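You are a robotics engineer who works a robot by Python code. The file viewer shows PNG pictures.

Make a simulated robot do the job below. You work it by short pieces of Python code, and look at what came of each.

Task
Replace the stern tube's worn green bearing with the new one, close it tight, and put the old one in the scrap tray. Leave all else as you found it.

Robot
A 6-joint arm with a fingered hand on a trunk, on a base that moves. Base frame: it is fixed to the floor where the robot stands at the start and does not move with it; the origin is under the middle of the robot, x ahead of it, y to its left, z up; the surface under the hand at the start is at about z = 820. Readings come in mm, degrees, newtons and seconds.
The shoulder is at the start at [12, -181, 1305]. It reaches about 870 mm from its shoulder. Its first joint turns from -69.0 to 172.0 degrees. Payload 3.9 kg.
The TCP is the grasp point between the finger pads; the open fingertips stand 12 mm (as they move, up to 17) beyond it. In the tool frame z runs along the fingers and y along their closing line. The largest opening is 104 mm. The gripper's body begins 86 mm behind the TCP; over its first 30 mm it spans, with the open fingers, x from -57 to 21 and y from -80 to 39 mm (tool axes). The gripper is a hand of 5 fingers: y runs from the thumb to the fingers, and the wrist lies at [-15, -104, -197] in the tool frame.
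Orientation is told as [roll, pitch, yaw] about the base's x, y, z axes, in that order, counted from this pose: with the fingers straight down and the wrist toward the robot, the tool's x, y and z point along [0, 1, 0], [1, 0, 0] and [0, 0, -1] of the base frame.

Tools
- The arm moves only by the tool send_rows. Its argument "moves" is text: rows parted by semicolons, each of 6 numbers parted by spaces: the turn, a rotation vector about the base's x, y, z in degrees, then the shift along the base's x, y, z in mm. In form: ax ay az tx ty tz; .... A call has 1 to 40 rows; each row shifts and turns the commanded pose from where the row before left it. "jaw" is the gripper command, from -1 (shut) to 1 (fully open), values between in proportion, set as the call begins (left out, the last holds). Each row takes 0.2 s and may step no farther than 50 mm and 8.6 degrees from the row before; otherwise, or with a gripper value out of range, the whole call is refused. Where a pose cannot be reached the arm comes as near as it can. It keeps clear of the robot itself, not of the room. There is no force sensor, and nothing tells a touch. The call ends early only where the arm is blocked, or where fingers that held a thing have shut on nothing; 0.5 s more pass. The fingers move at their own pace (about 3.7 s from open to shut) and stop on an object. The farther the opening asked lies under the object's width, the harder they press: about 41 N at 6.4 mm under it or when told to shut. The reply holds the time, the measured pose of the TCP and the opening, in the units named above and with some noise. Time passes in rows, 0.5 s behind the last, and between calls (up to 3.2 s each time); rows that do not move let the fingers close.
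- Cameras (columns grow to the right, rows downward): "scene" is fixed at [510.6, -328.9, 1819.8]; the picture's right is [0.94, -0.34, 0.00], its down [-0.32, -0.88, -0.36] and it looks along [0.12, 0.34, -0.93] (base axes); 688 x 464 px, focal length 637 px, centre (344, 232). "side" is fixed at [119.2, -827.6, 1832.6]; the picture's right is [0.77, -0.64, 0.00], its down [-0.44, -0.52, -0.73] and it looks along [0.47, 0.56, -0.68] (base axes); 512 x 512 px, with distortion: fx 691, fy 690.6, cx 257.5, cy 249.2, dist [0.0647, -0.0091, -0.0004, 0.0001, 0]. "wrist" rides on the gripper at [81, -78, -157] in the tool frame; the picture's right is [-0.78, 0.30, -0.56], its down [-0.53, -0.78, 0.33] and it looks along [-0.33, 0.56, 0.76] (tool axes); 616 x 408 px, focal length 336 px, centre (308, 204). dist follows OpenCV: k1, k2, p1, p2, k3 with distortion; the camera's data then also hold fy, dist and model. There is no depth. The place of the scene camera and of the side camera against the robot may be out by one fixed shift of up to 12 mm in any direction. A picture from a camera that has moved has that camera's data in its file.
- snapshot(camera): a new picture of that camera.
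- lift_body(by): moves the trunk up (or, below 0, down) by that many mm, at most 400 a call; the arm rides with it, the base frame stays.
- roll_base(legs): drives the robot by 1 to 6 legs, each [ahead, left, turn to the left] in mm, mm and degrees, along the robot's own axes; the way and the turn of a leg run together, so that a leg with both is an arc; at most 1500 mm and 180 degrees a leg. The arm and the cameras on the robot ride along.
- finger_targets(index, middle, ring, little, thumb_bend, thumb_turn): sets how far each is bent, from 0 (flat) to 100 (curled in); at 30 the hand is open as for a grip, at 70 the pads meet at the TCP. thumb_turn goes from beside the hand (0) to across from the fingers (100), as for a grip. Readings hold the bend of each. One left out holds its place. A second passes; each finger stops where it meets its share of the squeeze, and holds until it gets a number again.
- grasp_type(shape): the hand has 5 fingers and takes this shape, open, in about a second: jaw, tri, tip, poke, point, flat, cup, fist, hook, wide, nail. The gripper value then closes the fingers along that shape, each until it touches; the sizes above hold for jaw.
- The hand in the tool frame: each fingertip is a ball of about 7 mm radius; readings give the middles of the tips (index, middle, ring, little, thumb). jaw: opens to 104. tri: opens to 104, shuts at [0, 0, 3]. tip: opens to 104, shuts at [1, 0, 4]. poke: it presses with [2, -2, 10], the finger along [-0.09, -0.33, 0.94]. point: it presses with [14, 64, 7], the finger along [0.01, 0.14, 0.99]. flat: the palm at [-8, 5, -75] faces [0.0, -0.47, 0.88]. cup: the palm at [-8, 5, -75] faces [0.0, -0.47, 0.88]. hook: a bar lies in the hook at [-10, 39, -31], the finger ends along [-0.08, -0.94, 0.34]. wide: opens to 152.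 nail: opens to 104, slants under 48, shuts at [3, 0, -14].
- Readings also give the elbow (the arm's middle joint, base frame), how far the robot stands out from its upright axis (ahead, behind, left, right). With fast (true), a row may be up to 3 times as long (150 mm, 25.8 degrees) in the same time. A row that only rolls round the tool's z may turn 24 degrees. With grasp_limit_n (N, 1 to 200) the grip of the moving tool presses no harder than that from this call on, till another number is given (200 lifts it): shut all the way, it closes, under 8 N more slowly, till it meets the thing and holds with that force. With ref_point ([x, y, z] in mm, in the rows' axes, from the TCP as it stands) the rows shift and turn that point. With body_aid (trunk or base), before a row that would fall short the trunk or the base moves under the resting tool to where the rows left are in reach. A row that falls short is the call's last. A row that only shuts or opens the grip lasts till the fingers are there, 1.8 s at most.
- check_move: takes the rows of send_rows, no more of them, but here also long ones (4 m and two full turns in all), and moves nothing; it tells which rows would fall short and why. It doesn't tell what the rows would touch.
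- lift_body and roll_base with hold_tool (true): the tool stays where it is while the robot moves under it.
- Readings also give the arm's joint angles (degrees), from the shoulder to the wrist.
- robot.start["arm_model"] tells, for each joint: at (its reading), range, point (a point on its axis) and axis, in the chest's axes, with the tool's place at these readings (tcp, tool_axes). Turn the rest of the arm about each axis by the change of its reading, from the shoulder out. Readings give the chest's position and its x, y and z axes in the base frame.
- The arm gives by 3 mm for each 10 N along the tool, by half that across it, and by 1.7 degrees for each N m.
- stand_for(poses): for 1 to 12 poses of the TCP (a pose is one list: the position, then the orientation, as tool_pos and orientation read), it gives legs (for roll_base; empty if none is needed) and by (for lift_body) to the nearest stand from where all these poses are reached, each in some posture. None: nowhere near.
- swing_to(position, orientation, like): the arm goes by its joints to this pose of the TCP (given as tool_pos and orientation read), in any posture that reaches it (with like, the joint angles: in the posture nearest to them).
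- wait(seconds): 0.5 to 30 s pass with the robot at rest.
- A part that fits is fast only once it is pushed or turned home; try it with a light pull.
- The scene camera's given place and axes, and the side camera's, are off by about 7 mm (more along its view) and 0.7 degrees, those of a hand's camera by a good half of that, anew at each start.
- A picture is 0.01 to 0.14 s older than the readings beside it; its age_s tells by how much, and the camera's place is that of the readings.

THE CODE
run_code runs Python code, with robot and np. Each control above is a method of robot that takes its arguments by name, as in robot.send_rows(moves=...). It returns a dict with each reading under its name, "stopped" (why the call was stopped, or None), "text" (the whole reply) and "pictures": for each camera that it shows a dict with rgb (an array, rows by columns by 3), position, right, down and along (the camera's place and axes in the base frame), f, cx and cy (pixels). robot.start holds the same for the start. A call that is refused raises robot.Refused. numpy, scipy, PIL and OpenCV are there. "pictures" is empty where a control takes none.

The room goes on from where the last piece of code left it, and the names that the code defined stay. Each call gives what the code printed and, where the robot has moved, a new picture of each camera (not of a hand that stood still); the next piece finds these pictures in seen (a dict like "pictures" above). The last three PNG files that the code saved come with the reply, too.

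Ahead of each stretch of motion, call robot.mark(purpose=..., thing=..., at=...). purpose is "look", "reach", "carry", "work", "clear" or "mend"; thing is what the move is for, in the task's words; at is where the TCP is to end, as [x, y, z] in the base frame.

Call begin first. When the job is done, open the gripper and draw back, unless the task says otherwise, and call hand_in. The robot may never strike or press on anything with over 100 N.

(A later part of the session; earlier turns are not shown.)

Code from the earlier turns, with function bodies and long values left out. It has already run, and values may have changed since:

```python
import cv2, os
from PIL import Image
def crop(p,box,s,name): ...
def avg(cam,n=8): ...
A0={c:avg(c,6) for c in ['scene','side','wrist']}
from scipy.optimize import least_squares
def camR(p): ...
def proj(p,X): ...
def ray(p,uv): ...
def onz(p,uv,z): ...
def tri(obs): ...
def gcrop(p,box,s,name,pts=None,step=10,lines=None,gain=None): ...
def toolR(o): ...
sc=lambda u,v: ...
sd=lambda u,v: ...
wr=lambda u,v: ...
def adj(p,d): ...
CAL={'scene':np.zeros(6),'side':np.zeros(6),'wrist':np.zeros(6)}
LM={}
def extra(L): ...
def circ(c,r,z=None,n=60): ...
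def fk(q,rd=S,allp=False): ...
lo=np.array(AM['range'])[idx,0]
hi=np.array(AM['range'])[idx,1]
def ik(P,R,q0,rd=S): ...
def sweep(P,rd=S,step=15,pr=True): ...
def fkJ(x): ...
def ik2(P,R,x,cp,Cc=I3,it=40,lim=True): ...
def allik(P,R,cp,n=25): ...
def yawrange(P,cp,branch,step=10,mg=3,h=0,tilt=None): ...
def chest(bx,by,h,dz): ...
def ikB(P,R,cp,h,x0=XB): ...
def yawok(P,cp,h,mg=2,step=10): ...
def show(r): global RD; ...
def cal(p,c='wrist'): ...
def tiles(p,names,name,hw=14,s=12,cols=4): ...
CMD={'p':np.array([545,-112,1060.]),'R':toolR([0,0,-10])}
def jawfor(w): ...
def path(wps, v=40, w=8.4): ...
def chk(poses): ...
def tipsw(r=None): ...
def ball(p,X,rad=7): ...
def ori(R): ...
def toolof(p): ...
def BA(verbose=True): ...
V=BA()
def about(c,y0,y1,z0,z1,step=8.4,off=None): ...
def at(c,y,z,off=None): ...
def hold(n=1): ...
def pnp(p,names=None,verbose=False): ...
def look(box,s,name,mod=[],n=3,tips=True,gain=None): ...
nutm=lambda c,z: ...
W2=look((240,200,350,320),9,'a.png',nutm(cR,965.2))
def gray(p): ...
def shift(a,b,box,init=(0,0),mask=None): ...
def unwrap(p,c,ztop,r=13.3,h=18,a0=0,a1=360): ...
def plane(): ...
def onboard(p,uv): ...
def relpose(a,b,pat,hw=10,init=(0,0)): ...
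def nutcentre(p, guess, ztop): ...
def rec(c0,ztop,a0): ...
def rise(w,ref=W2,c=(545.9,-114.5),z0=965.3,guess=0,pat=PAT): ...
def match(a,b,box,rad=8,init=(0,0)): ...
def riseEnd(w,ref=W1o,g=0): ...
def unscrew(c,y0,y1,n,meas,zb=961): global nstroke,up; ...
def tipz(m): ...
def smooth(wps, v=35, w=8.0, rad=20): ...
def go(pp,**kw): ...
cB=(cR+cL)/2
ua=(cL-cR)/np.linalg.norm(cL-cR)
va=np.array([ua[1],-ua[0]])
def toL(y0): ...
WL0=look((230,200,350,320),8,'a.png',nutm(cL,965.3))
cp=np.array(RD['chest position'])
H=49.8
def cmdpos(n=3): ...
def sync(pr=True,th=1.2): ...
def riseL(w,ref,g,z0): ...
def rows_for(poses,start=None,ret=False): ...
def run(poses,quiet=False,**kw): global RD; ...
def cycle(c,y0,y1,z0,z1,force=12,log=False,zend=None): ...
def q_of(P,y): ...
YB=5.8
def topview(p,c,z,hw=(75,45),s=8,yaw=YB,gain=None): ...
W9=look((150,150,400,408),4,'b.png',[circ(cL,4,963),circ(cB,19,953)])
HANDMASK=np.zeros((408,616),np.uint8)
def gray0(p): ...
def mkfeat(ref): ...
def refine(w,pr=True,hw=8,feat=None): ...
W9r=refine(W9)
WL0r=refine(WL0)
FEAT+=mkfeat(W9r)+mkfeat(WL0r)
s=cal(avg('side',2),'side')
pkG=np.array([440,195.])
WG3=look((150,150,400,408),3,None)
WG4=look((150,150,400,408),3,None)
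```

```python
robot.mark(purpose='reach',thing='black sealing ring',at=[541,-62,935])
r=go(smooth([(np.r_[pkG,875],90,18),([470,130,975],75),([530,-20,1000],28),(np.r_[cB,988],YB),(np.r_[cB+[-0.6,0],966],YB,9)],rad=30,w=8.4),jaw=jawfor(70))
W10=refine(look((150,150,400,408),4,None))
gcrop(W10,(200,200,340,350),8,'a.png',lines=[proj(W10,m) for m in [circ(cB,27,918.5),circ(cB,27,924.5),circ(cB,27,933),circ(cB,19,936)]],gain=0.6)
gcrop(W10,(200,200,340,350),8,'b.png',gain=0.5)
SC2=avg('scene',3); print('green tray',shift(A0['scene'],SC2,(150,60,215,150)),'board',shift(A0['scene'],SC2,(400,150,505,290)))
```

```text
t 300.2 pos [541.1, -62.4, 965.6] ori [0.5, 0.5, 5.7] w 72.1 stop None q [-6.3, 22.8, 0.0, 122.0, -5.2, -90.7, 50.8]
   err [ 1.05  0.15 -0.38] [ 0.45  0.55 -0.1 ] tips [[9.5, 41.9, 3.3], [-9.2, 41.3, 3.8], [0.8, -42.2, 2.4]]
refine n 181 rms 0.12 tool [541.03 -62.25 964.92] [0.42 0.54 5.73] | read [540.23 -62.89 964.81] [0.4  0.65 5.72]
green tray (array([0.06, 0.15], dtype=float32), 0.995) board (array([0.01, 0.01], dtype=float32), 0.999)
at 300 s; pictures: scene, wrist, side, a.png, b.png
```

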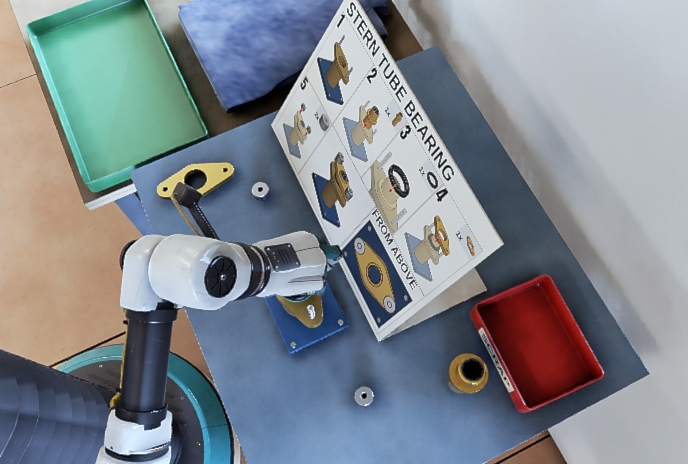

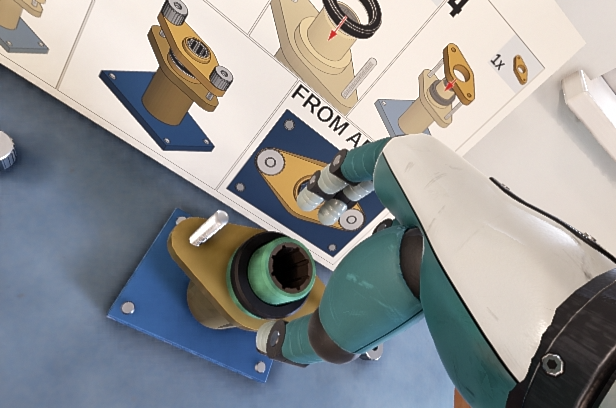

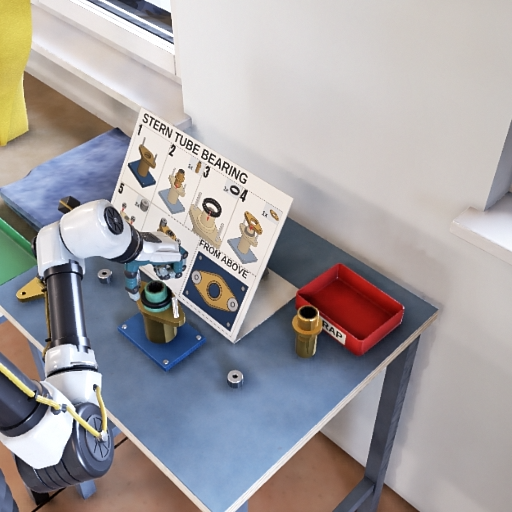

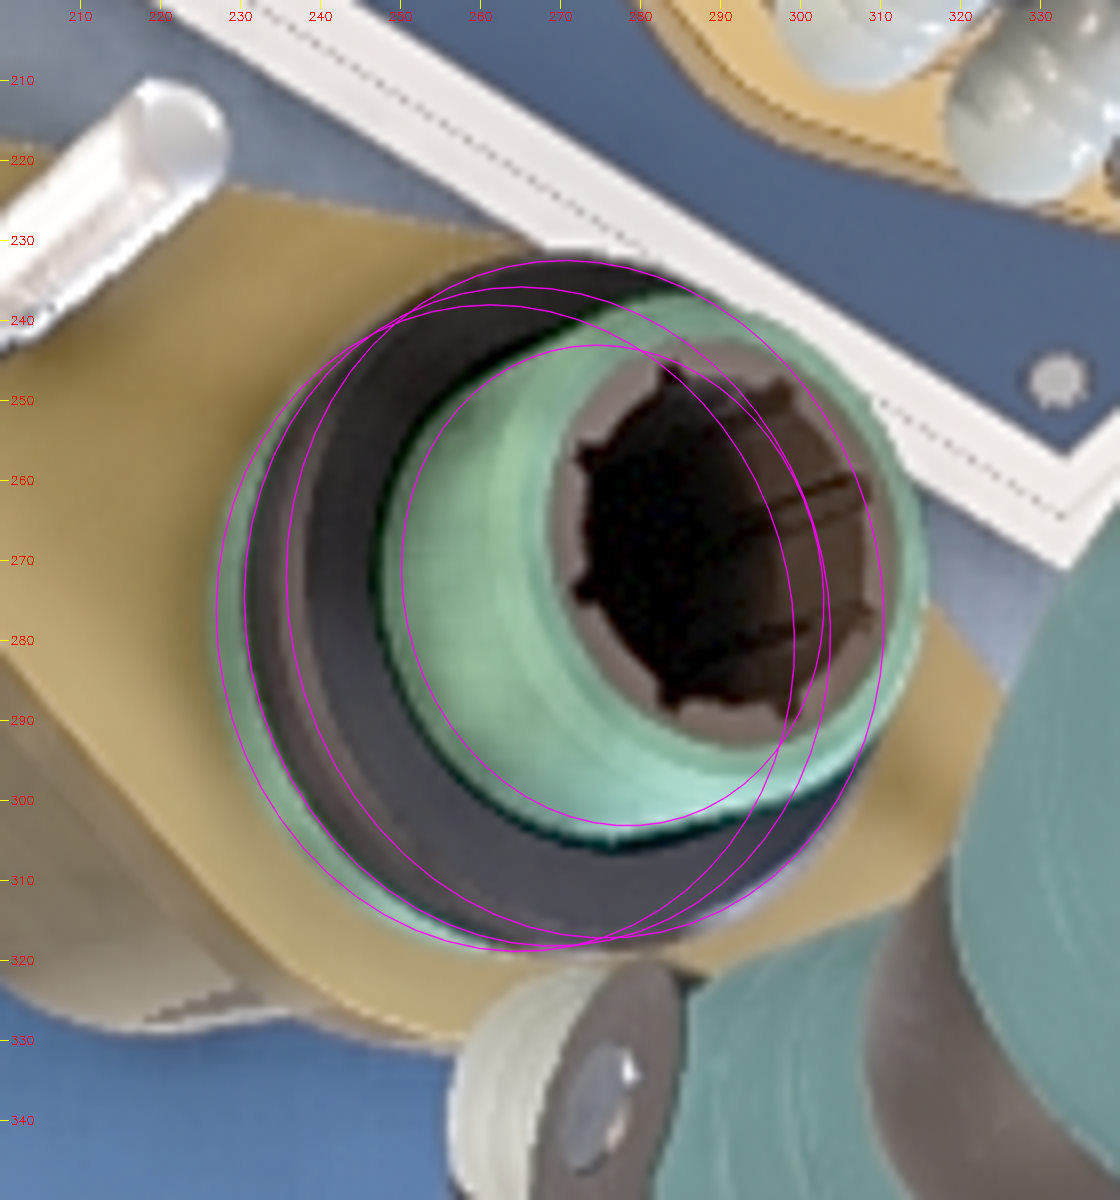

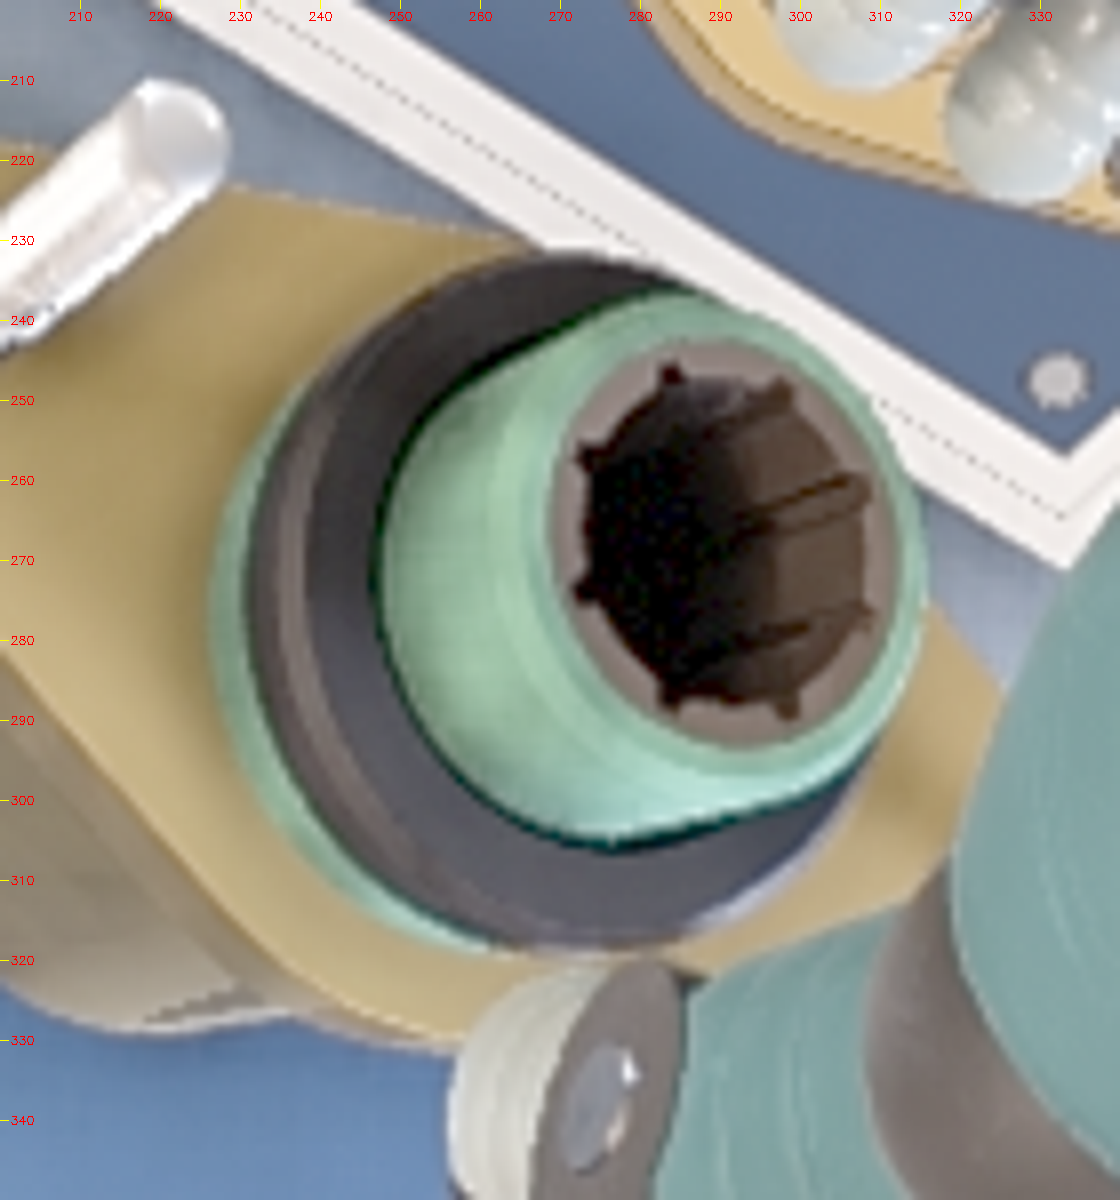

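```python
CMD['R']=toolR([0.4,0.45,5.7])   # adopt the small tilt that is read, so the next rows take it out
r=go(path([(np.r_[cB+[-0.6,0],934.2],22,7)]))
WR0=refine(look((200,180,360,360),5,None,gain=.6))
r=go(hold(1),jaw=-1,grasp_limit_n=12)
WR1=refine(look((200,180,360,360),5,None,gain=.6))
Image.fromarray(np.hstack([WR0['im'],WR1['im']])).save('a.png')
s=cal(avg('side',2),'side'); gcrop(s,(110,220,220,350),7,'b.png')
```

```text
t 301.6 pos [539.9, -62.8, 935.1] ori [-0.1, 0.1, 21.5] w 72.1 stop None q [-12.6, 28.5, 0.0, 120.5, 3.7, -76.8, 42.4]
   err [-0.15 -0.25  0.92] [-0.11  0.02 -0.5 ] tips [[9.5, 41.9, 3.3], [-9.2, 41.3, 3.8], [0.8, -42.2, 2.4]]
refine n 149 rms 0.13 tool [540.08 -61.99 933.77] [-0.07  0.04 21.65] | read [540.4  -63.2  933.44] [-0.21  0.17 21.61]
t 303.5 pos [540.0, -62.8, 935.0] ori [0.0, 0.0, 21.5] w 48.5 stop None q [-12.8, 28.6, 0.0, 120.5, 3.7, -76.7, 42.7]
   err [-0.05 -0.25  0.82] [ 0.02 -0.03 -0.5 ] tips [[8.8, 31.4, 4.4], [-7.8, 31.6, 3.3], [0.3, -32.8, 3.4]]
refine n 151 rms 0.15 tool [540.06 -61.93 933.61] [-0.03  0.02 21.55] | read [540.49 -63.19 933.26] [-0.15  0.16 21.53]
at 304 s; pictures: scene, wrist, side, a.png, b.png
```

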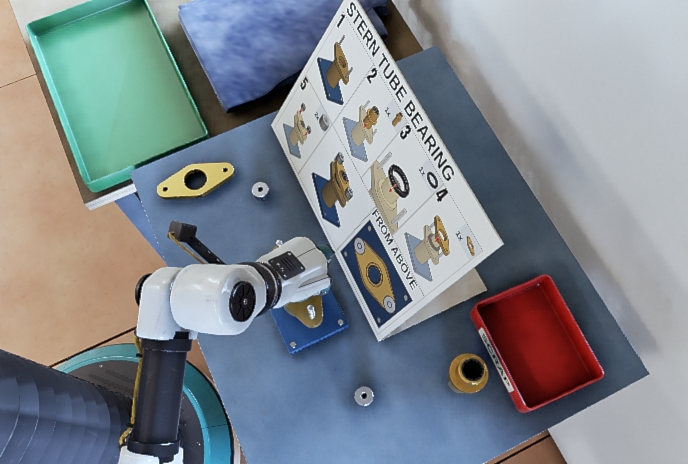

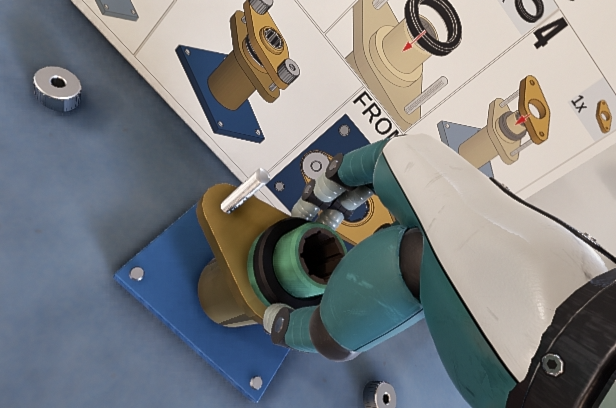

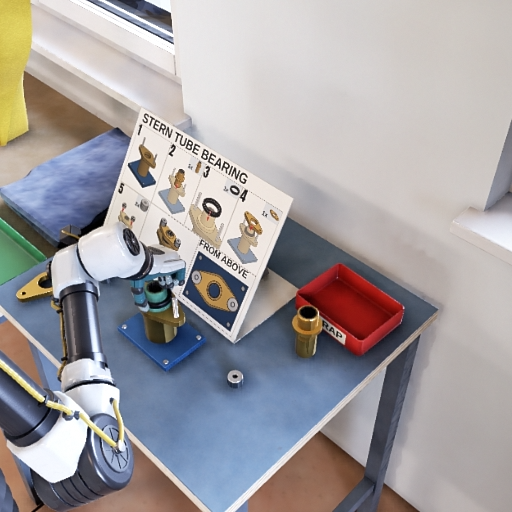

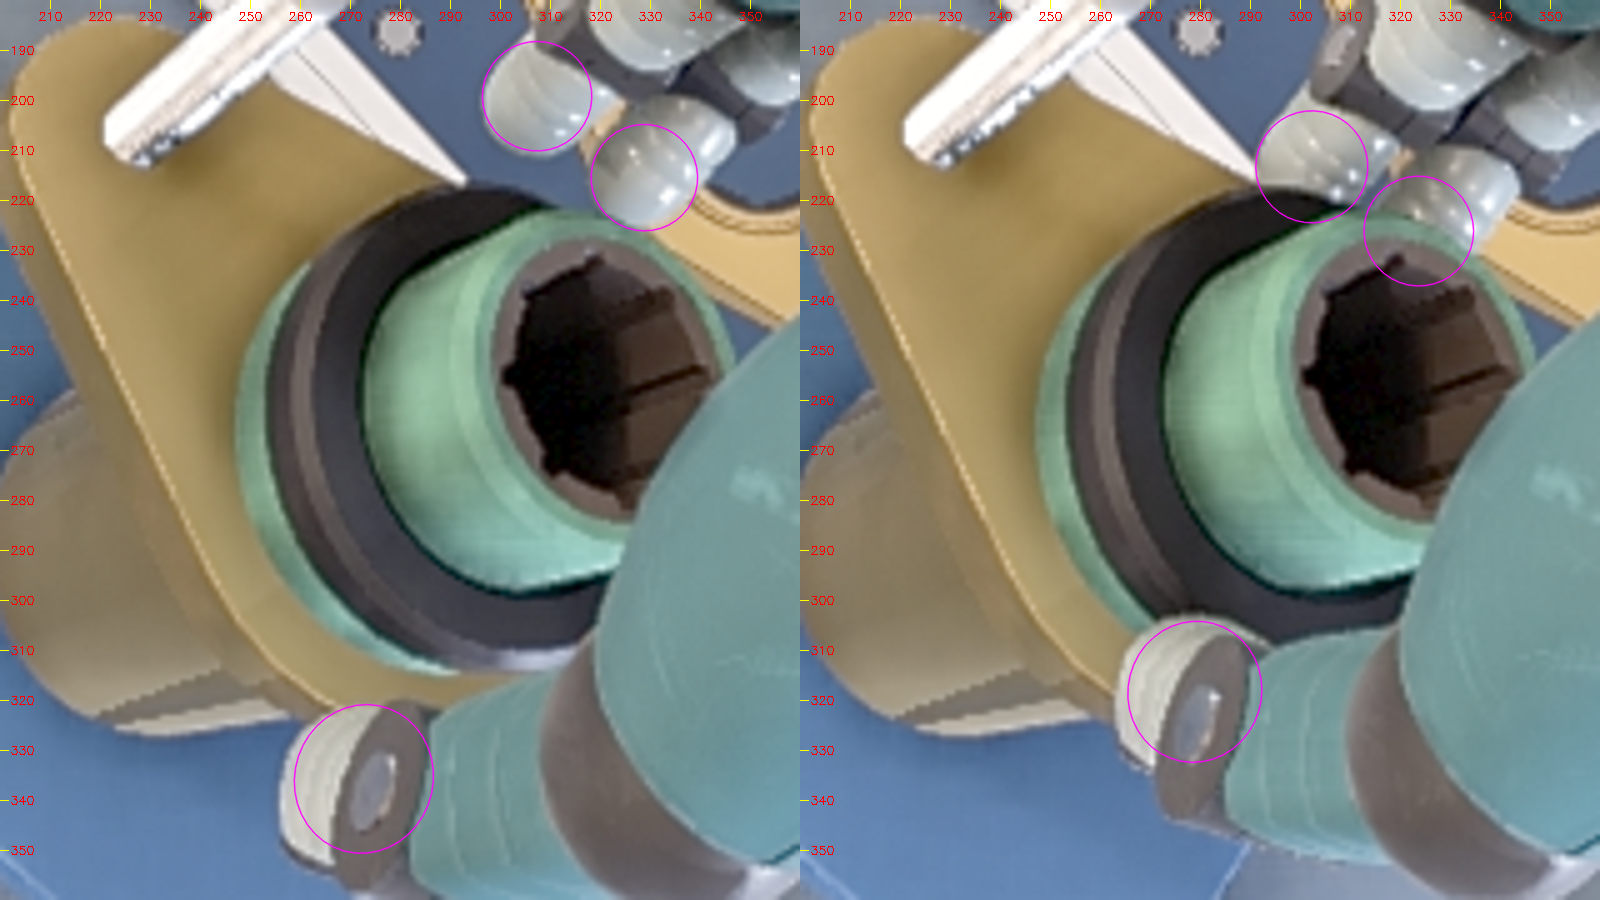

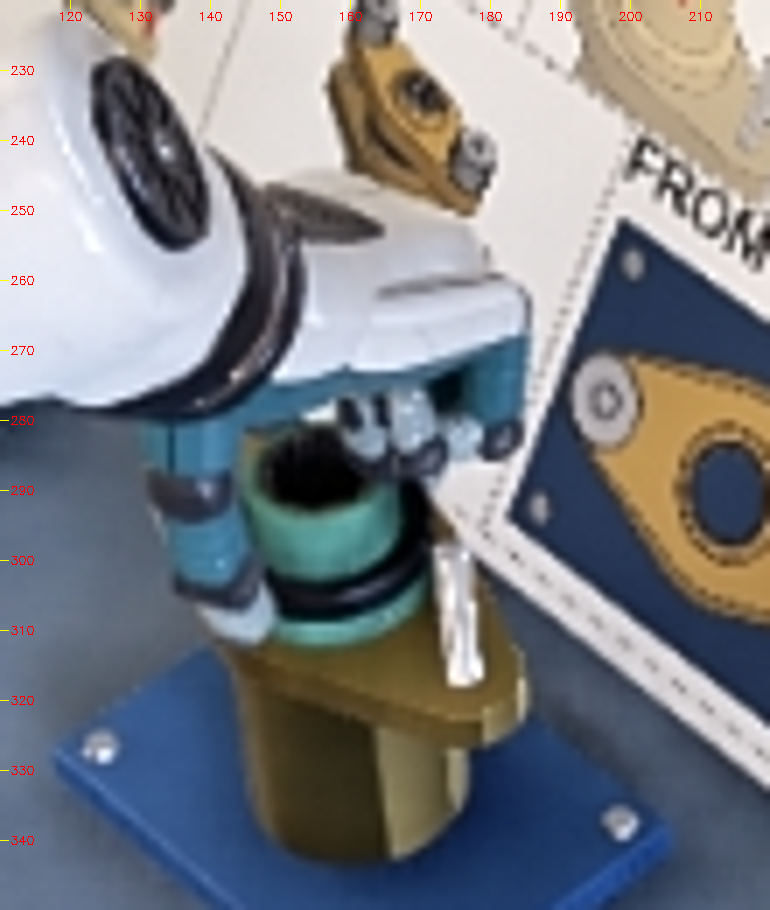

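```python
robot.mark(purpose='carry',thing='black sealing ring',at=[440,95,833])
r=go(path([(CMD['p']+[0,0,38],22,4)]))
WR2=refine(look((200,180,360,360),6,'a.png',gain=.6))
s=cal(avg('side',2),'side'); gcrop(s,(110,220,220,350),7,'b.png')
```

```text
t 306.0 pos [540.3, -63.0, 972.4] ori [0.1, 0.0, 22.1] w 48.0 stop None q [-12.2, 34.5, 0.0, 125.9, 8.3, -82.0, 45.9]
   err [ 0.25 -0.45  0.22] [0.12 0.01 0.1 ] tips [[8.4, 30.1, 3.9], [-8.0, 31.2, 3.4], [0.5, -34.4, 2.9]]
refine n 165 rms 0.11 tool [541.22 -63.1  971.9 ] [ 0.   -0.03 22.06] | read [540.82 -63.08 972.09] [-0.13  0.12 21.93]
at 306 s; pictures: scene, wrist, side, a.png, b.png
```

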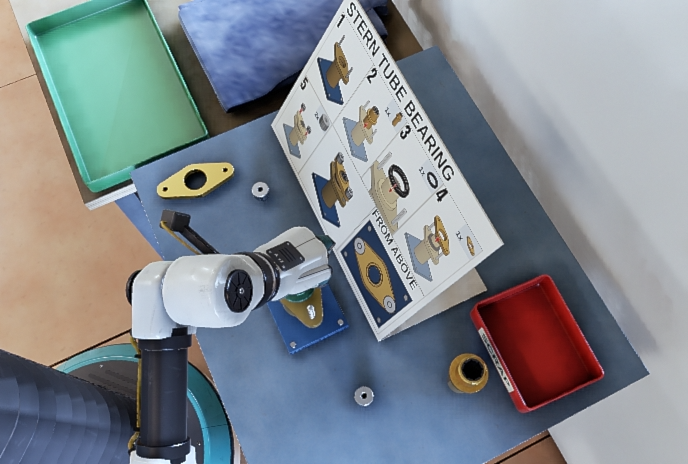

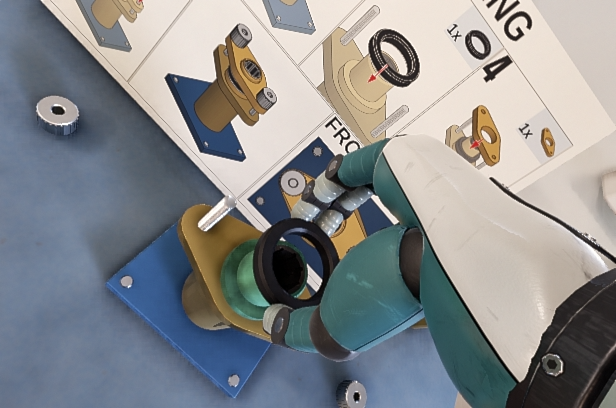

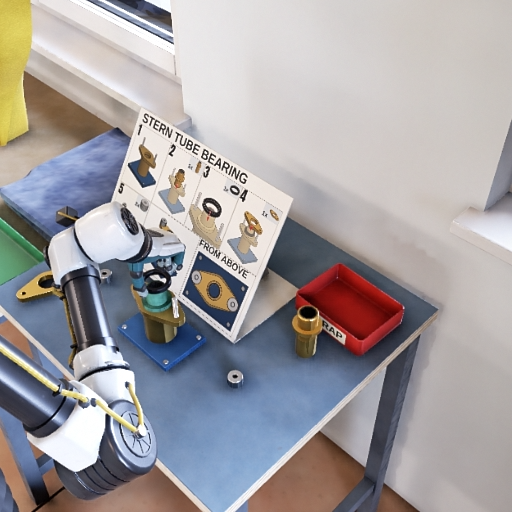

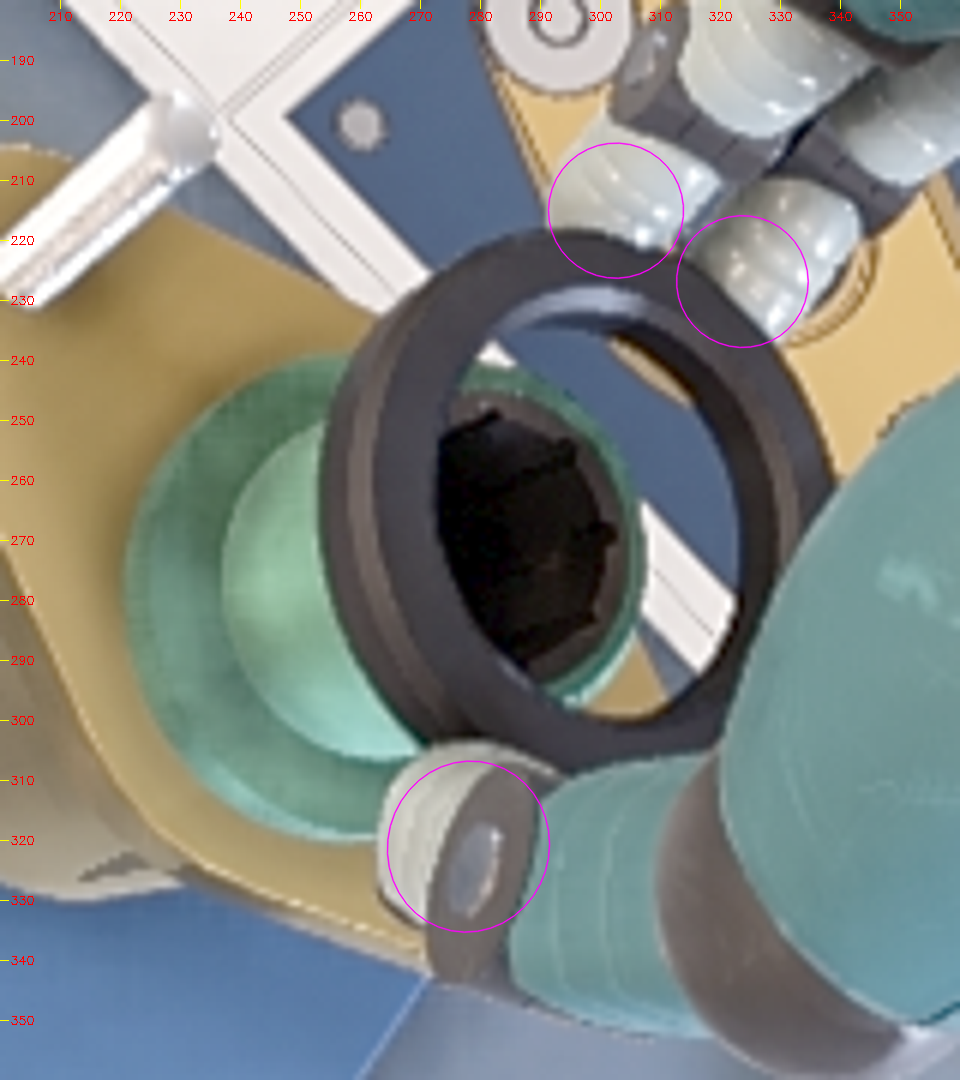

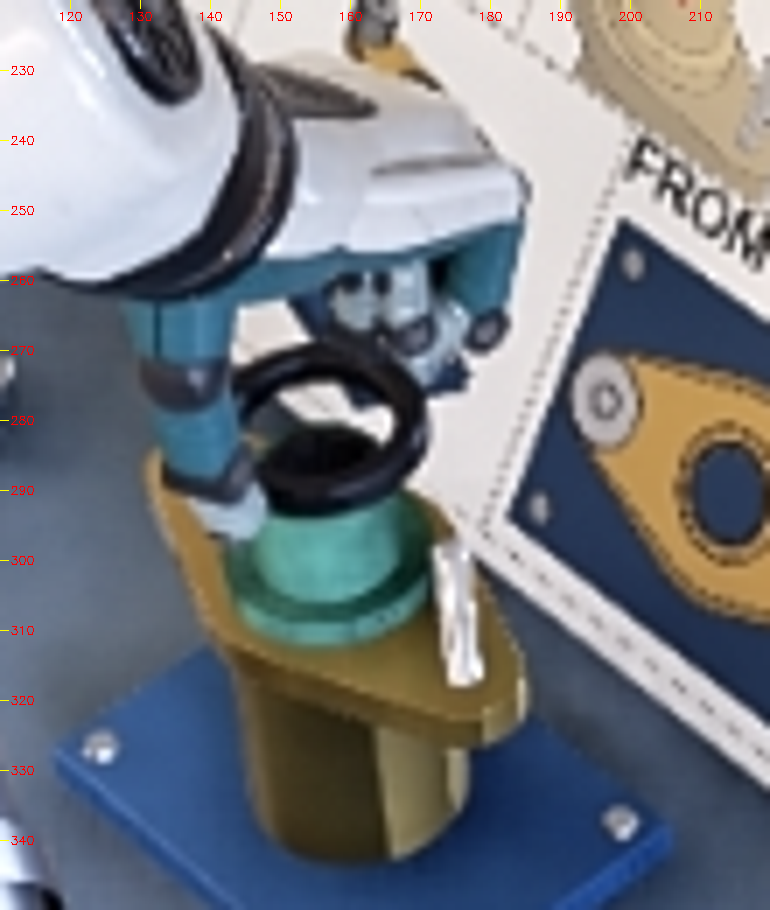

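```python
pkO=np.array([440,90.])
r=go(smooth([([538,-55,996],26,20),([470,60,990],72),(np.r_[pkO,930],85),(np.r_[pkO,850],85,25),(np.r_[pkO,832.5],85,6)],rad=25,v=32,w=8))
WR3=look((200,180,360,360),5,None,gain=.6)
r=go(hold(1),jaw=jawfor(68))
WR4=look((200,180,360,360),5,None,gain=.6); Image.fromarray(np.hstack([WR3['im'],WR4['im']])).save('a.png')
```

```text
t 309.5 pos [440.6, 90.9, 833.6] ori [-0.1, -0.3, 84.8] w 48.1 stop None q [0.2, 5.8, 0.0, 101.4, 26.6, -70.4, -35.2]
   err [0.55 0.95 1.12] [ 0.33 -0.12 -0.2 ] tips [[8.4, 30.1, 3.9], [-8.0, 31.2, 3.4], [0.5, -34.4, 2.9]]
t 310.8 pos [440.7, 91.1, 834.0] ori [-0.1, -0.4, 84.7] w 70.1 stop None q [0.3, 5.8, 0.0, 101.5, 26.6, -70.4, -35.2]
   err [0.65 1.15 1.52] [ 0.43 -0.13 -0.3 ] tips [[8.8, 41.4, 3.8], [-8.3, 41.3, 4.7], [-0.2, -42.0, 3.6]]
at 311 s; pictures: scene, wrist, side, a.png
```

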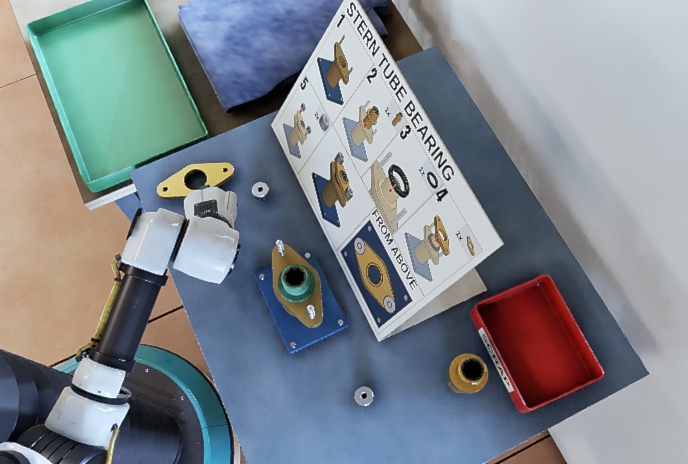

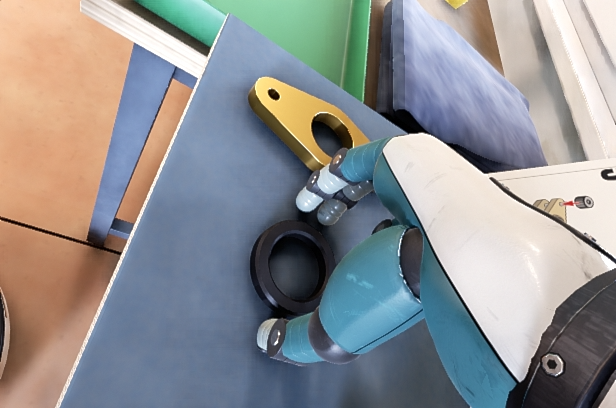

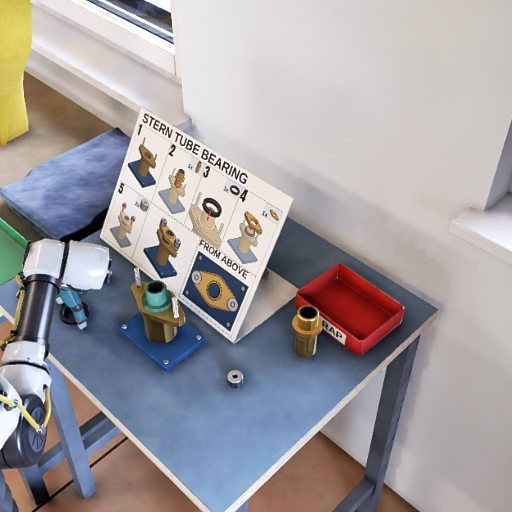

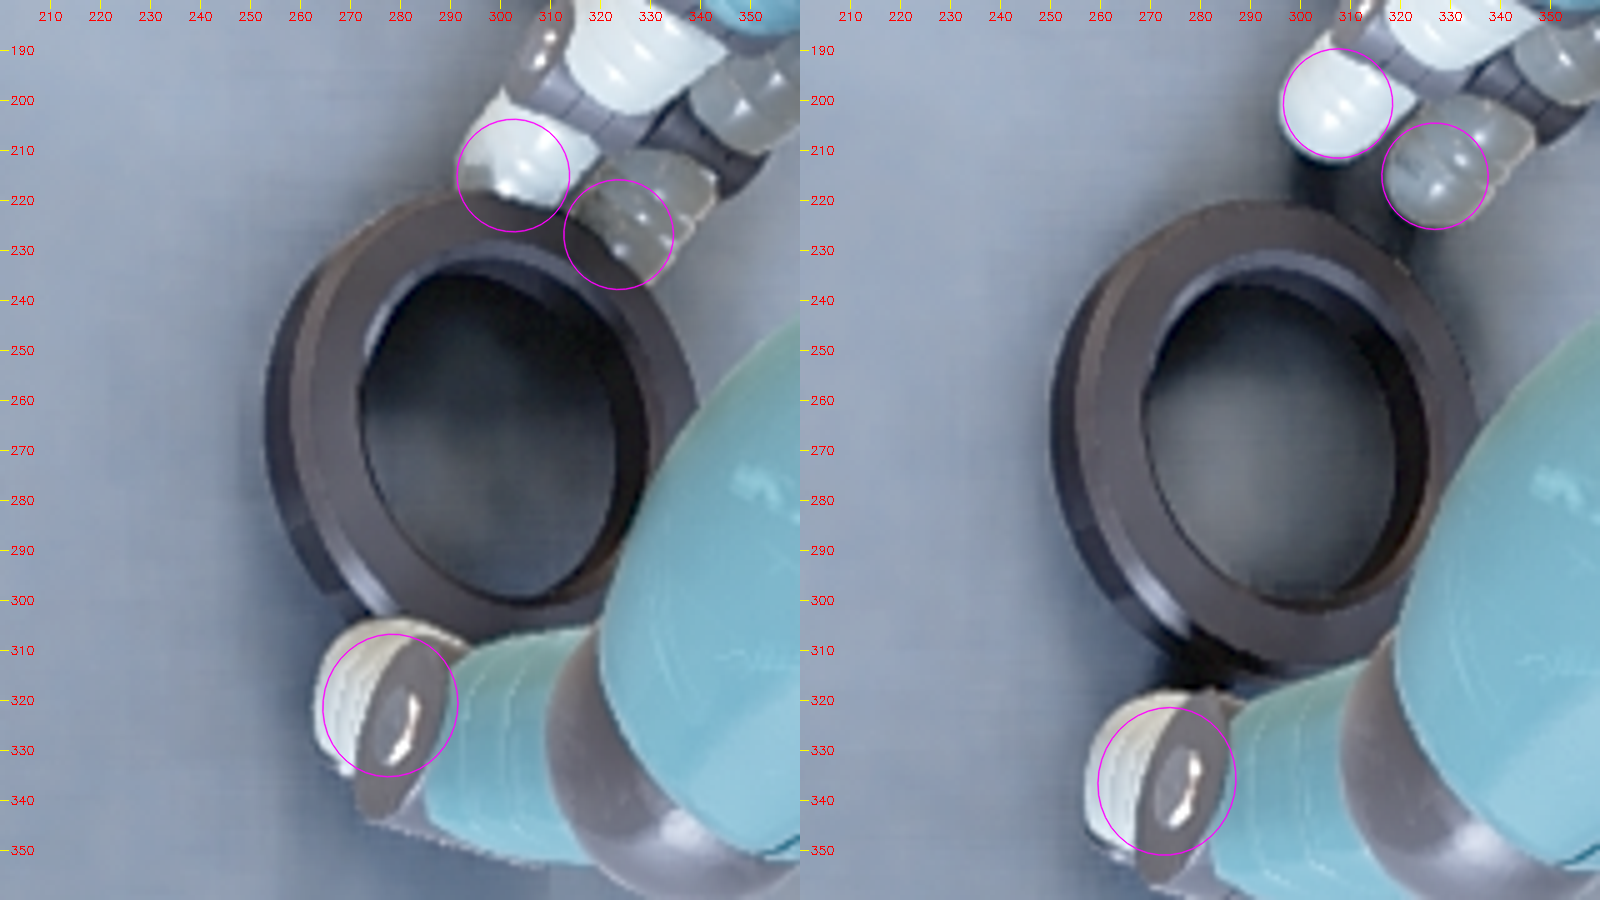

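```python
def okq(P,y,c=None,h=None):
    x,ok,ps=ikB(P,toolR([0,0,y]),cp if c is None else c,H if h is None else h)
    return ('%d/%d/%d/%d'%tuple(x[[0,1,2,4]]) + ('' if (x>=lo+1).all() and (x<=hi-1).all() else '!')) if ok else '--'
for P in [(541,-62,942),(541,-62,1035),(600,-75,1035),(620,-130,1035),(640,-200,1035),(700,-205,1040),(780,-230,1040),(830,-255,990),(830,-255,915),(726,-261,915),(726,-261,940),(680,-230,1000)]:
    print(P,[ (y_,okq(P,y_)) for y_ in (-40,-25,-10,6,30,110,130)])
```

```text
(541, -62, 942) [(-40, '7/7/102/-106'), (-25, '2/10/108/-99'), (-10, '-2/14/113/-92'), (6, '-7/21/117/-85'), (30, '-15/36/121/-71'), (110, '-4/57/104/-69'), (130, '6/49/96/-89')]
(541, -62, 1035) [(-40, '15/10/111/-120!'), (-25, '10/12/117/-115!'), (-10, '5/18/123/-110'), (6, '0/28/129/-102'), (30, '-19/63/133/-73'), (110, '-8/80/112/-57'), (130, '8/62/104/-88')]
(600, -75, 1035) [(-40, '18/19/103/-117!'), (-25, '13/23/110/-111'), (-10, '7/30/116/-105'), (6, '0/41/121/-94'), (30, '--'), (110, '6/66/97/-76'), (130, '19/55/88/-100')]
(620, -130, 1035) [(-40, '10/33/108/-117!'), (-25, '3/41/115/-108'), (-10, '-8/56/120/-94'), (6, '--'), (30, '--'), (110, '-3/79/91/-69'), (130, '15/63/83/-97')]
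(640, -200, 1035) [(-40, '-11/65/115/-103'), (-25, '--'), (-10, '--'), (6, '--'), (30, '--'), (110, '--'), (130, '9/71/75/-96')]
(700, -205, 1040) [(-40, '4/55/99/-102'), (-25, '-14/75/106/-82'), (-10, '--'), (6, '--'), (30, '--'), (110, '23/65/61/-95'), (130, '45/55/43/-115!')]
(780, -230, 1040) [(-40, '21/49/75/-92'), (-25, '11/57/82/-83'), (-10, '0/66/86/-69'), (6, '-17/82/87/-47'), (30, '--'), (110, '--'), (130, '--')]
(830, -255, 990) [(-40, '34/44/47/-74'), (-25, '25/48/56/-69'), (-10, '19/53/60/-62'), (6, '16/57/61/-55'), (30, '22/59/52/-55'), (110, '--'), (130, '--')]
(830, -255, 915) [(-40, '40/39/26/-58'), (-25, '30/42/40/-55'), (-10, '24/46/45/-50'), (6, '22/49/46/-46'), (30, '38/51/26/-48'), (110, '--'), (130, '--')]
(726, -261, 915) [(-40, '0/48/79/-79'), (-25, '-8/54/84/-68'), (-10, '-17/60/86/-55'), (6, '-25/67/86/-39'), (30, '-29/74/83/-23'), (110, '--'), (130, '--')]
(726, -261, 940) [(-40, '-1/51/83/-82'), (-25, '-11/59/88/-70'), (-10, '-23/69/90/-53'), (6, '--'), (30, '--'), (110, '--'), (130, '--')]
(680, -230, 1000) [(-40, '-10/62/103/-94'), (-25, '--'), (-10, '--'), (6, '--'), (30, '--'), (110, '9/70/64/-86'), (130, '30/59/50/-109')]
at 311 s; pictures: none, as the robot has not moved
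```

```python
robot.mark(purpose='reach',thing='worn green bearing',at=[541,-62,943])
r=go(smooth([(np.r_[pkO,865],85,16)]))
r=go(smooth([([455,70,985],75),([530,-35,1000],18),(np.r_[cB,986],-8),(np.r_[cB+[-0.4,0],943.5],-8,8)],rad=30,w=8.4),jaw=jawfor(54))
WB0=refine(look((200,180,360,360),5,None))
Image.fromarray(WB0['im']).save('a.png')
```

```text
t 312.0 pos [440.2, 91.5, 865.2] ori [-0.1, -0.4, 84.7] w 70.1 stop None q [0.8, 6.3, 0.0, 106.6, 26.3, -75.4, -32.5]
   err [0.15 1.55 0.22] [ 0.43 -0.13 -0.3 ] tips [[8.8, 41.4, 3.8], [-8.3, 41.3, 4.7], [-0.2, -42.0, 3.6]]
t 316.0 pos [540.5, -62.5, 942.9] ori [-0.3, -0.2, -8.1] w 53.7 stop None q [-3.0, 14.2, 0.0, 115.1, -18.0, -93.0, 57.0]
   err [ 0.25  0.05 -0.58] [-0.32 -0.19 -0.1 ] tips [[8.2, 33.8, 3.8], [-8.0, 33.3, 3.4], [-0.4, -35.0, 2.2]]
refine n 150 rms 0.16 tool [540.6  -62.51 943.14] [-0.34 -0.11 -7.98] | read [539.5  -63.42 943.41] [-0.47  0.03 -7.98]
at 316 s; pictures: scene, wrist, side, a.png
```

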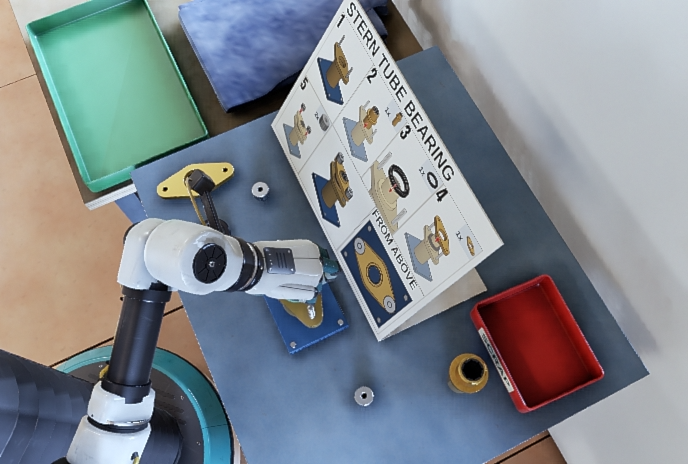

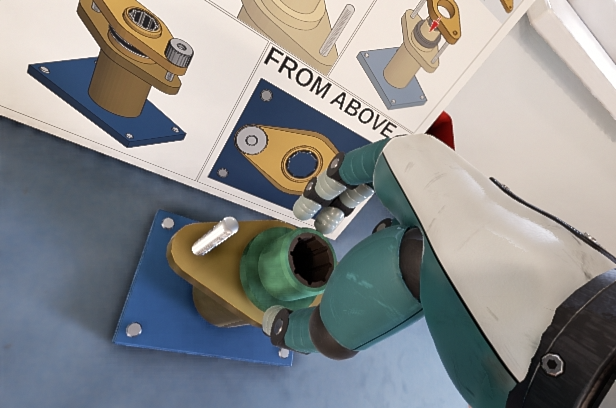

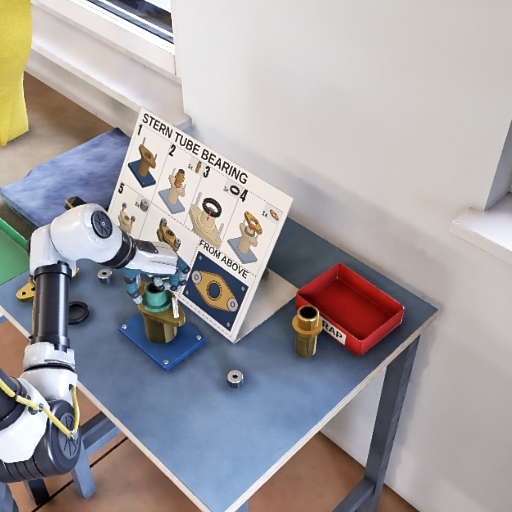

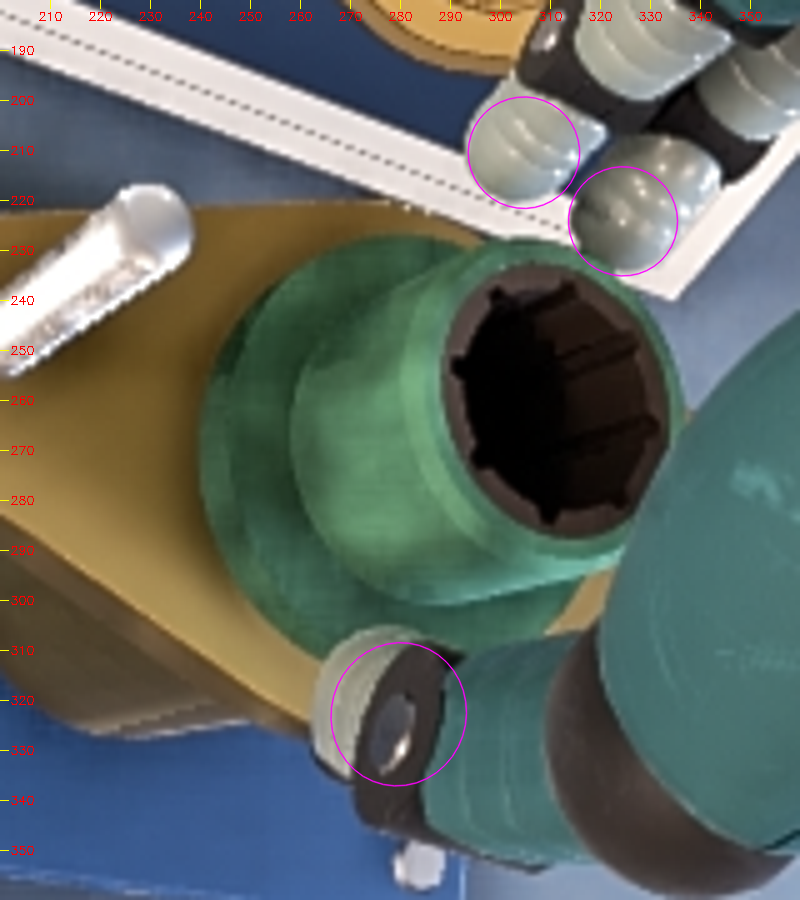

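```python
r=go(hold(1),jaw=-1,grasp_limit_n=25)
WB1=refine(look((200,180,360,360),5,None))
robot.mark(purpose='work',thing='worn green bearing (pull out of the tube)',at=[541,-62,1028])
r=go(path([(CMD['p']+[0,0,12],-8,3)]))
WB2=refine(look((200,180,360,360),5,None))
Image.fromarray(np.hstack([WB1['im'],WB2['im']])).save('a.png')
```

```text
t 317.7 pos [540.6, -62.8, 942.7] ori [-0.3, -0.2, -8.1] w 24.8 stop None q [-3.0, 14.3, 0.0, 115.1, -17.9, -92.9, 57.1]
   err [ 0.35 -0.25 -0.78] [-0.32 -0.19 -0.1 ] tips [[9.6, 20.1, 3.8], [-7.7, 21.8, 4.4], [0.5, -22.9, 2.7]]
refine n 153 rms 0.19 tool [540.64 -62.78 943.02] [-0.31 -0.11 -8.01] | read [539.52 -63.73 943.16] [-0.42  0.01 -8.01]
t 319.0 pos [539.5, -61.9, 956.5] ori [-0.3, -0.1, -8.1] w 24.2 stop None q [-2.1, 14.7, 0.0, 116.6, -17.5, -95.1, 56.3]
   err [-0.75  0.65  1.02] [-0.31 -0.1  -0.1 ] tips [[9.6, 20.1, 3.8], [-7.7, 21.8, 4.4], [0.5, -22.9, 2.7]]
refine n 162 rms 0.16 tool [541.23 -61.96 954.85] [-0.36 -0.01 -8.02] | read [541.45 -62.39 953.19] [-0.31  0.08 -8.02]
at 319 s; pictures: scene, wrist, side, a.png
```

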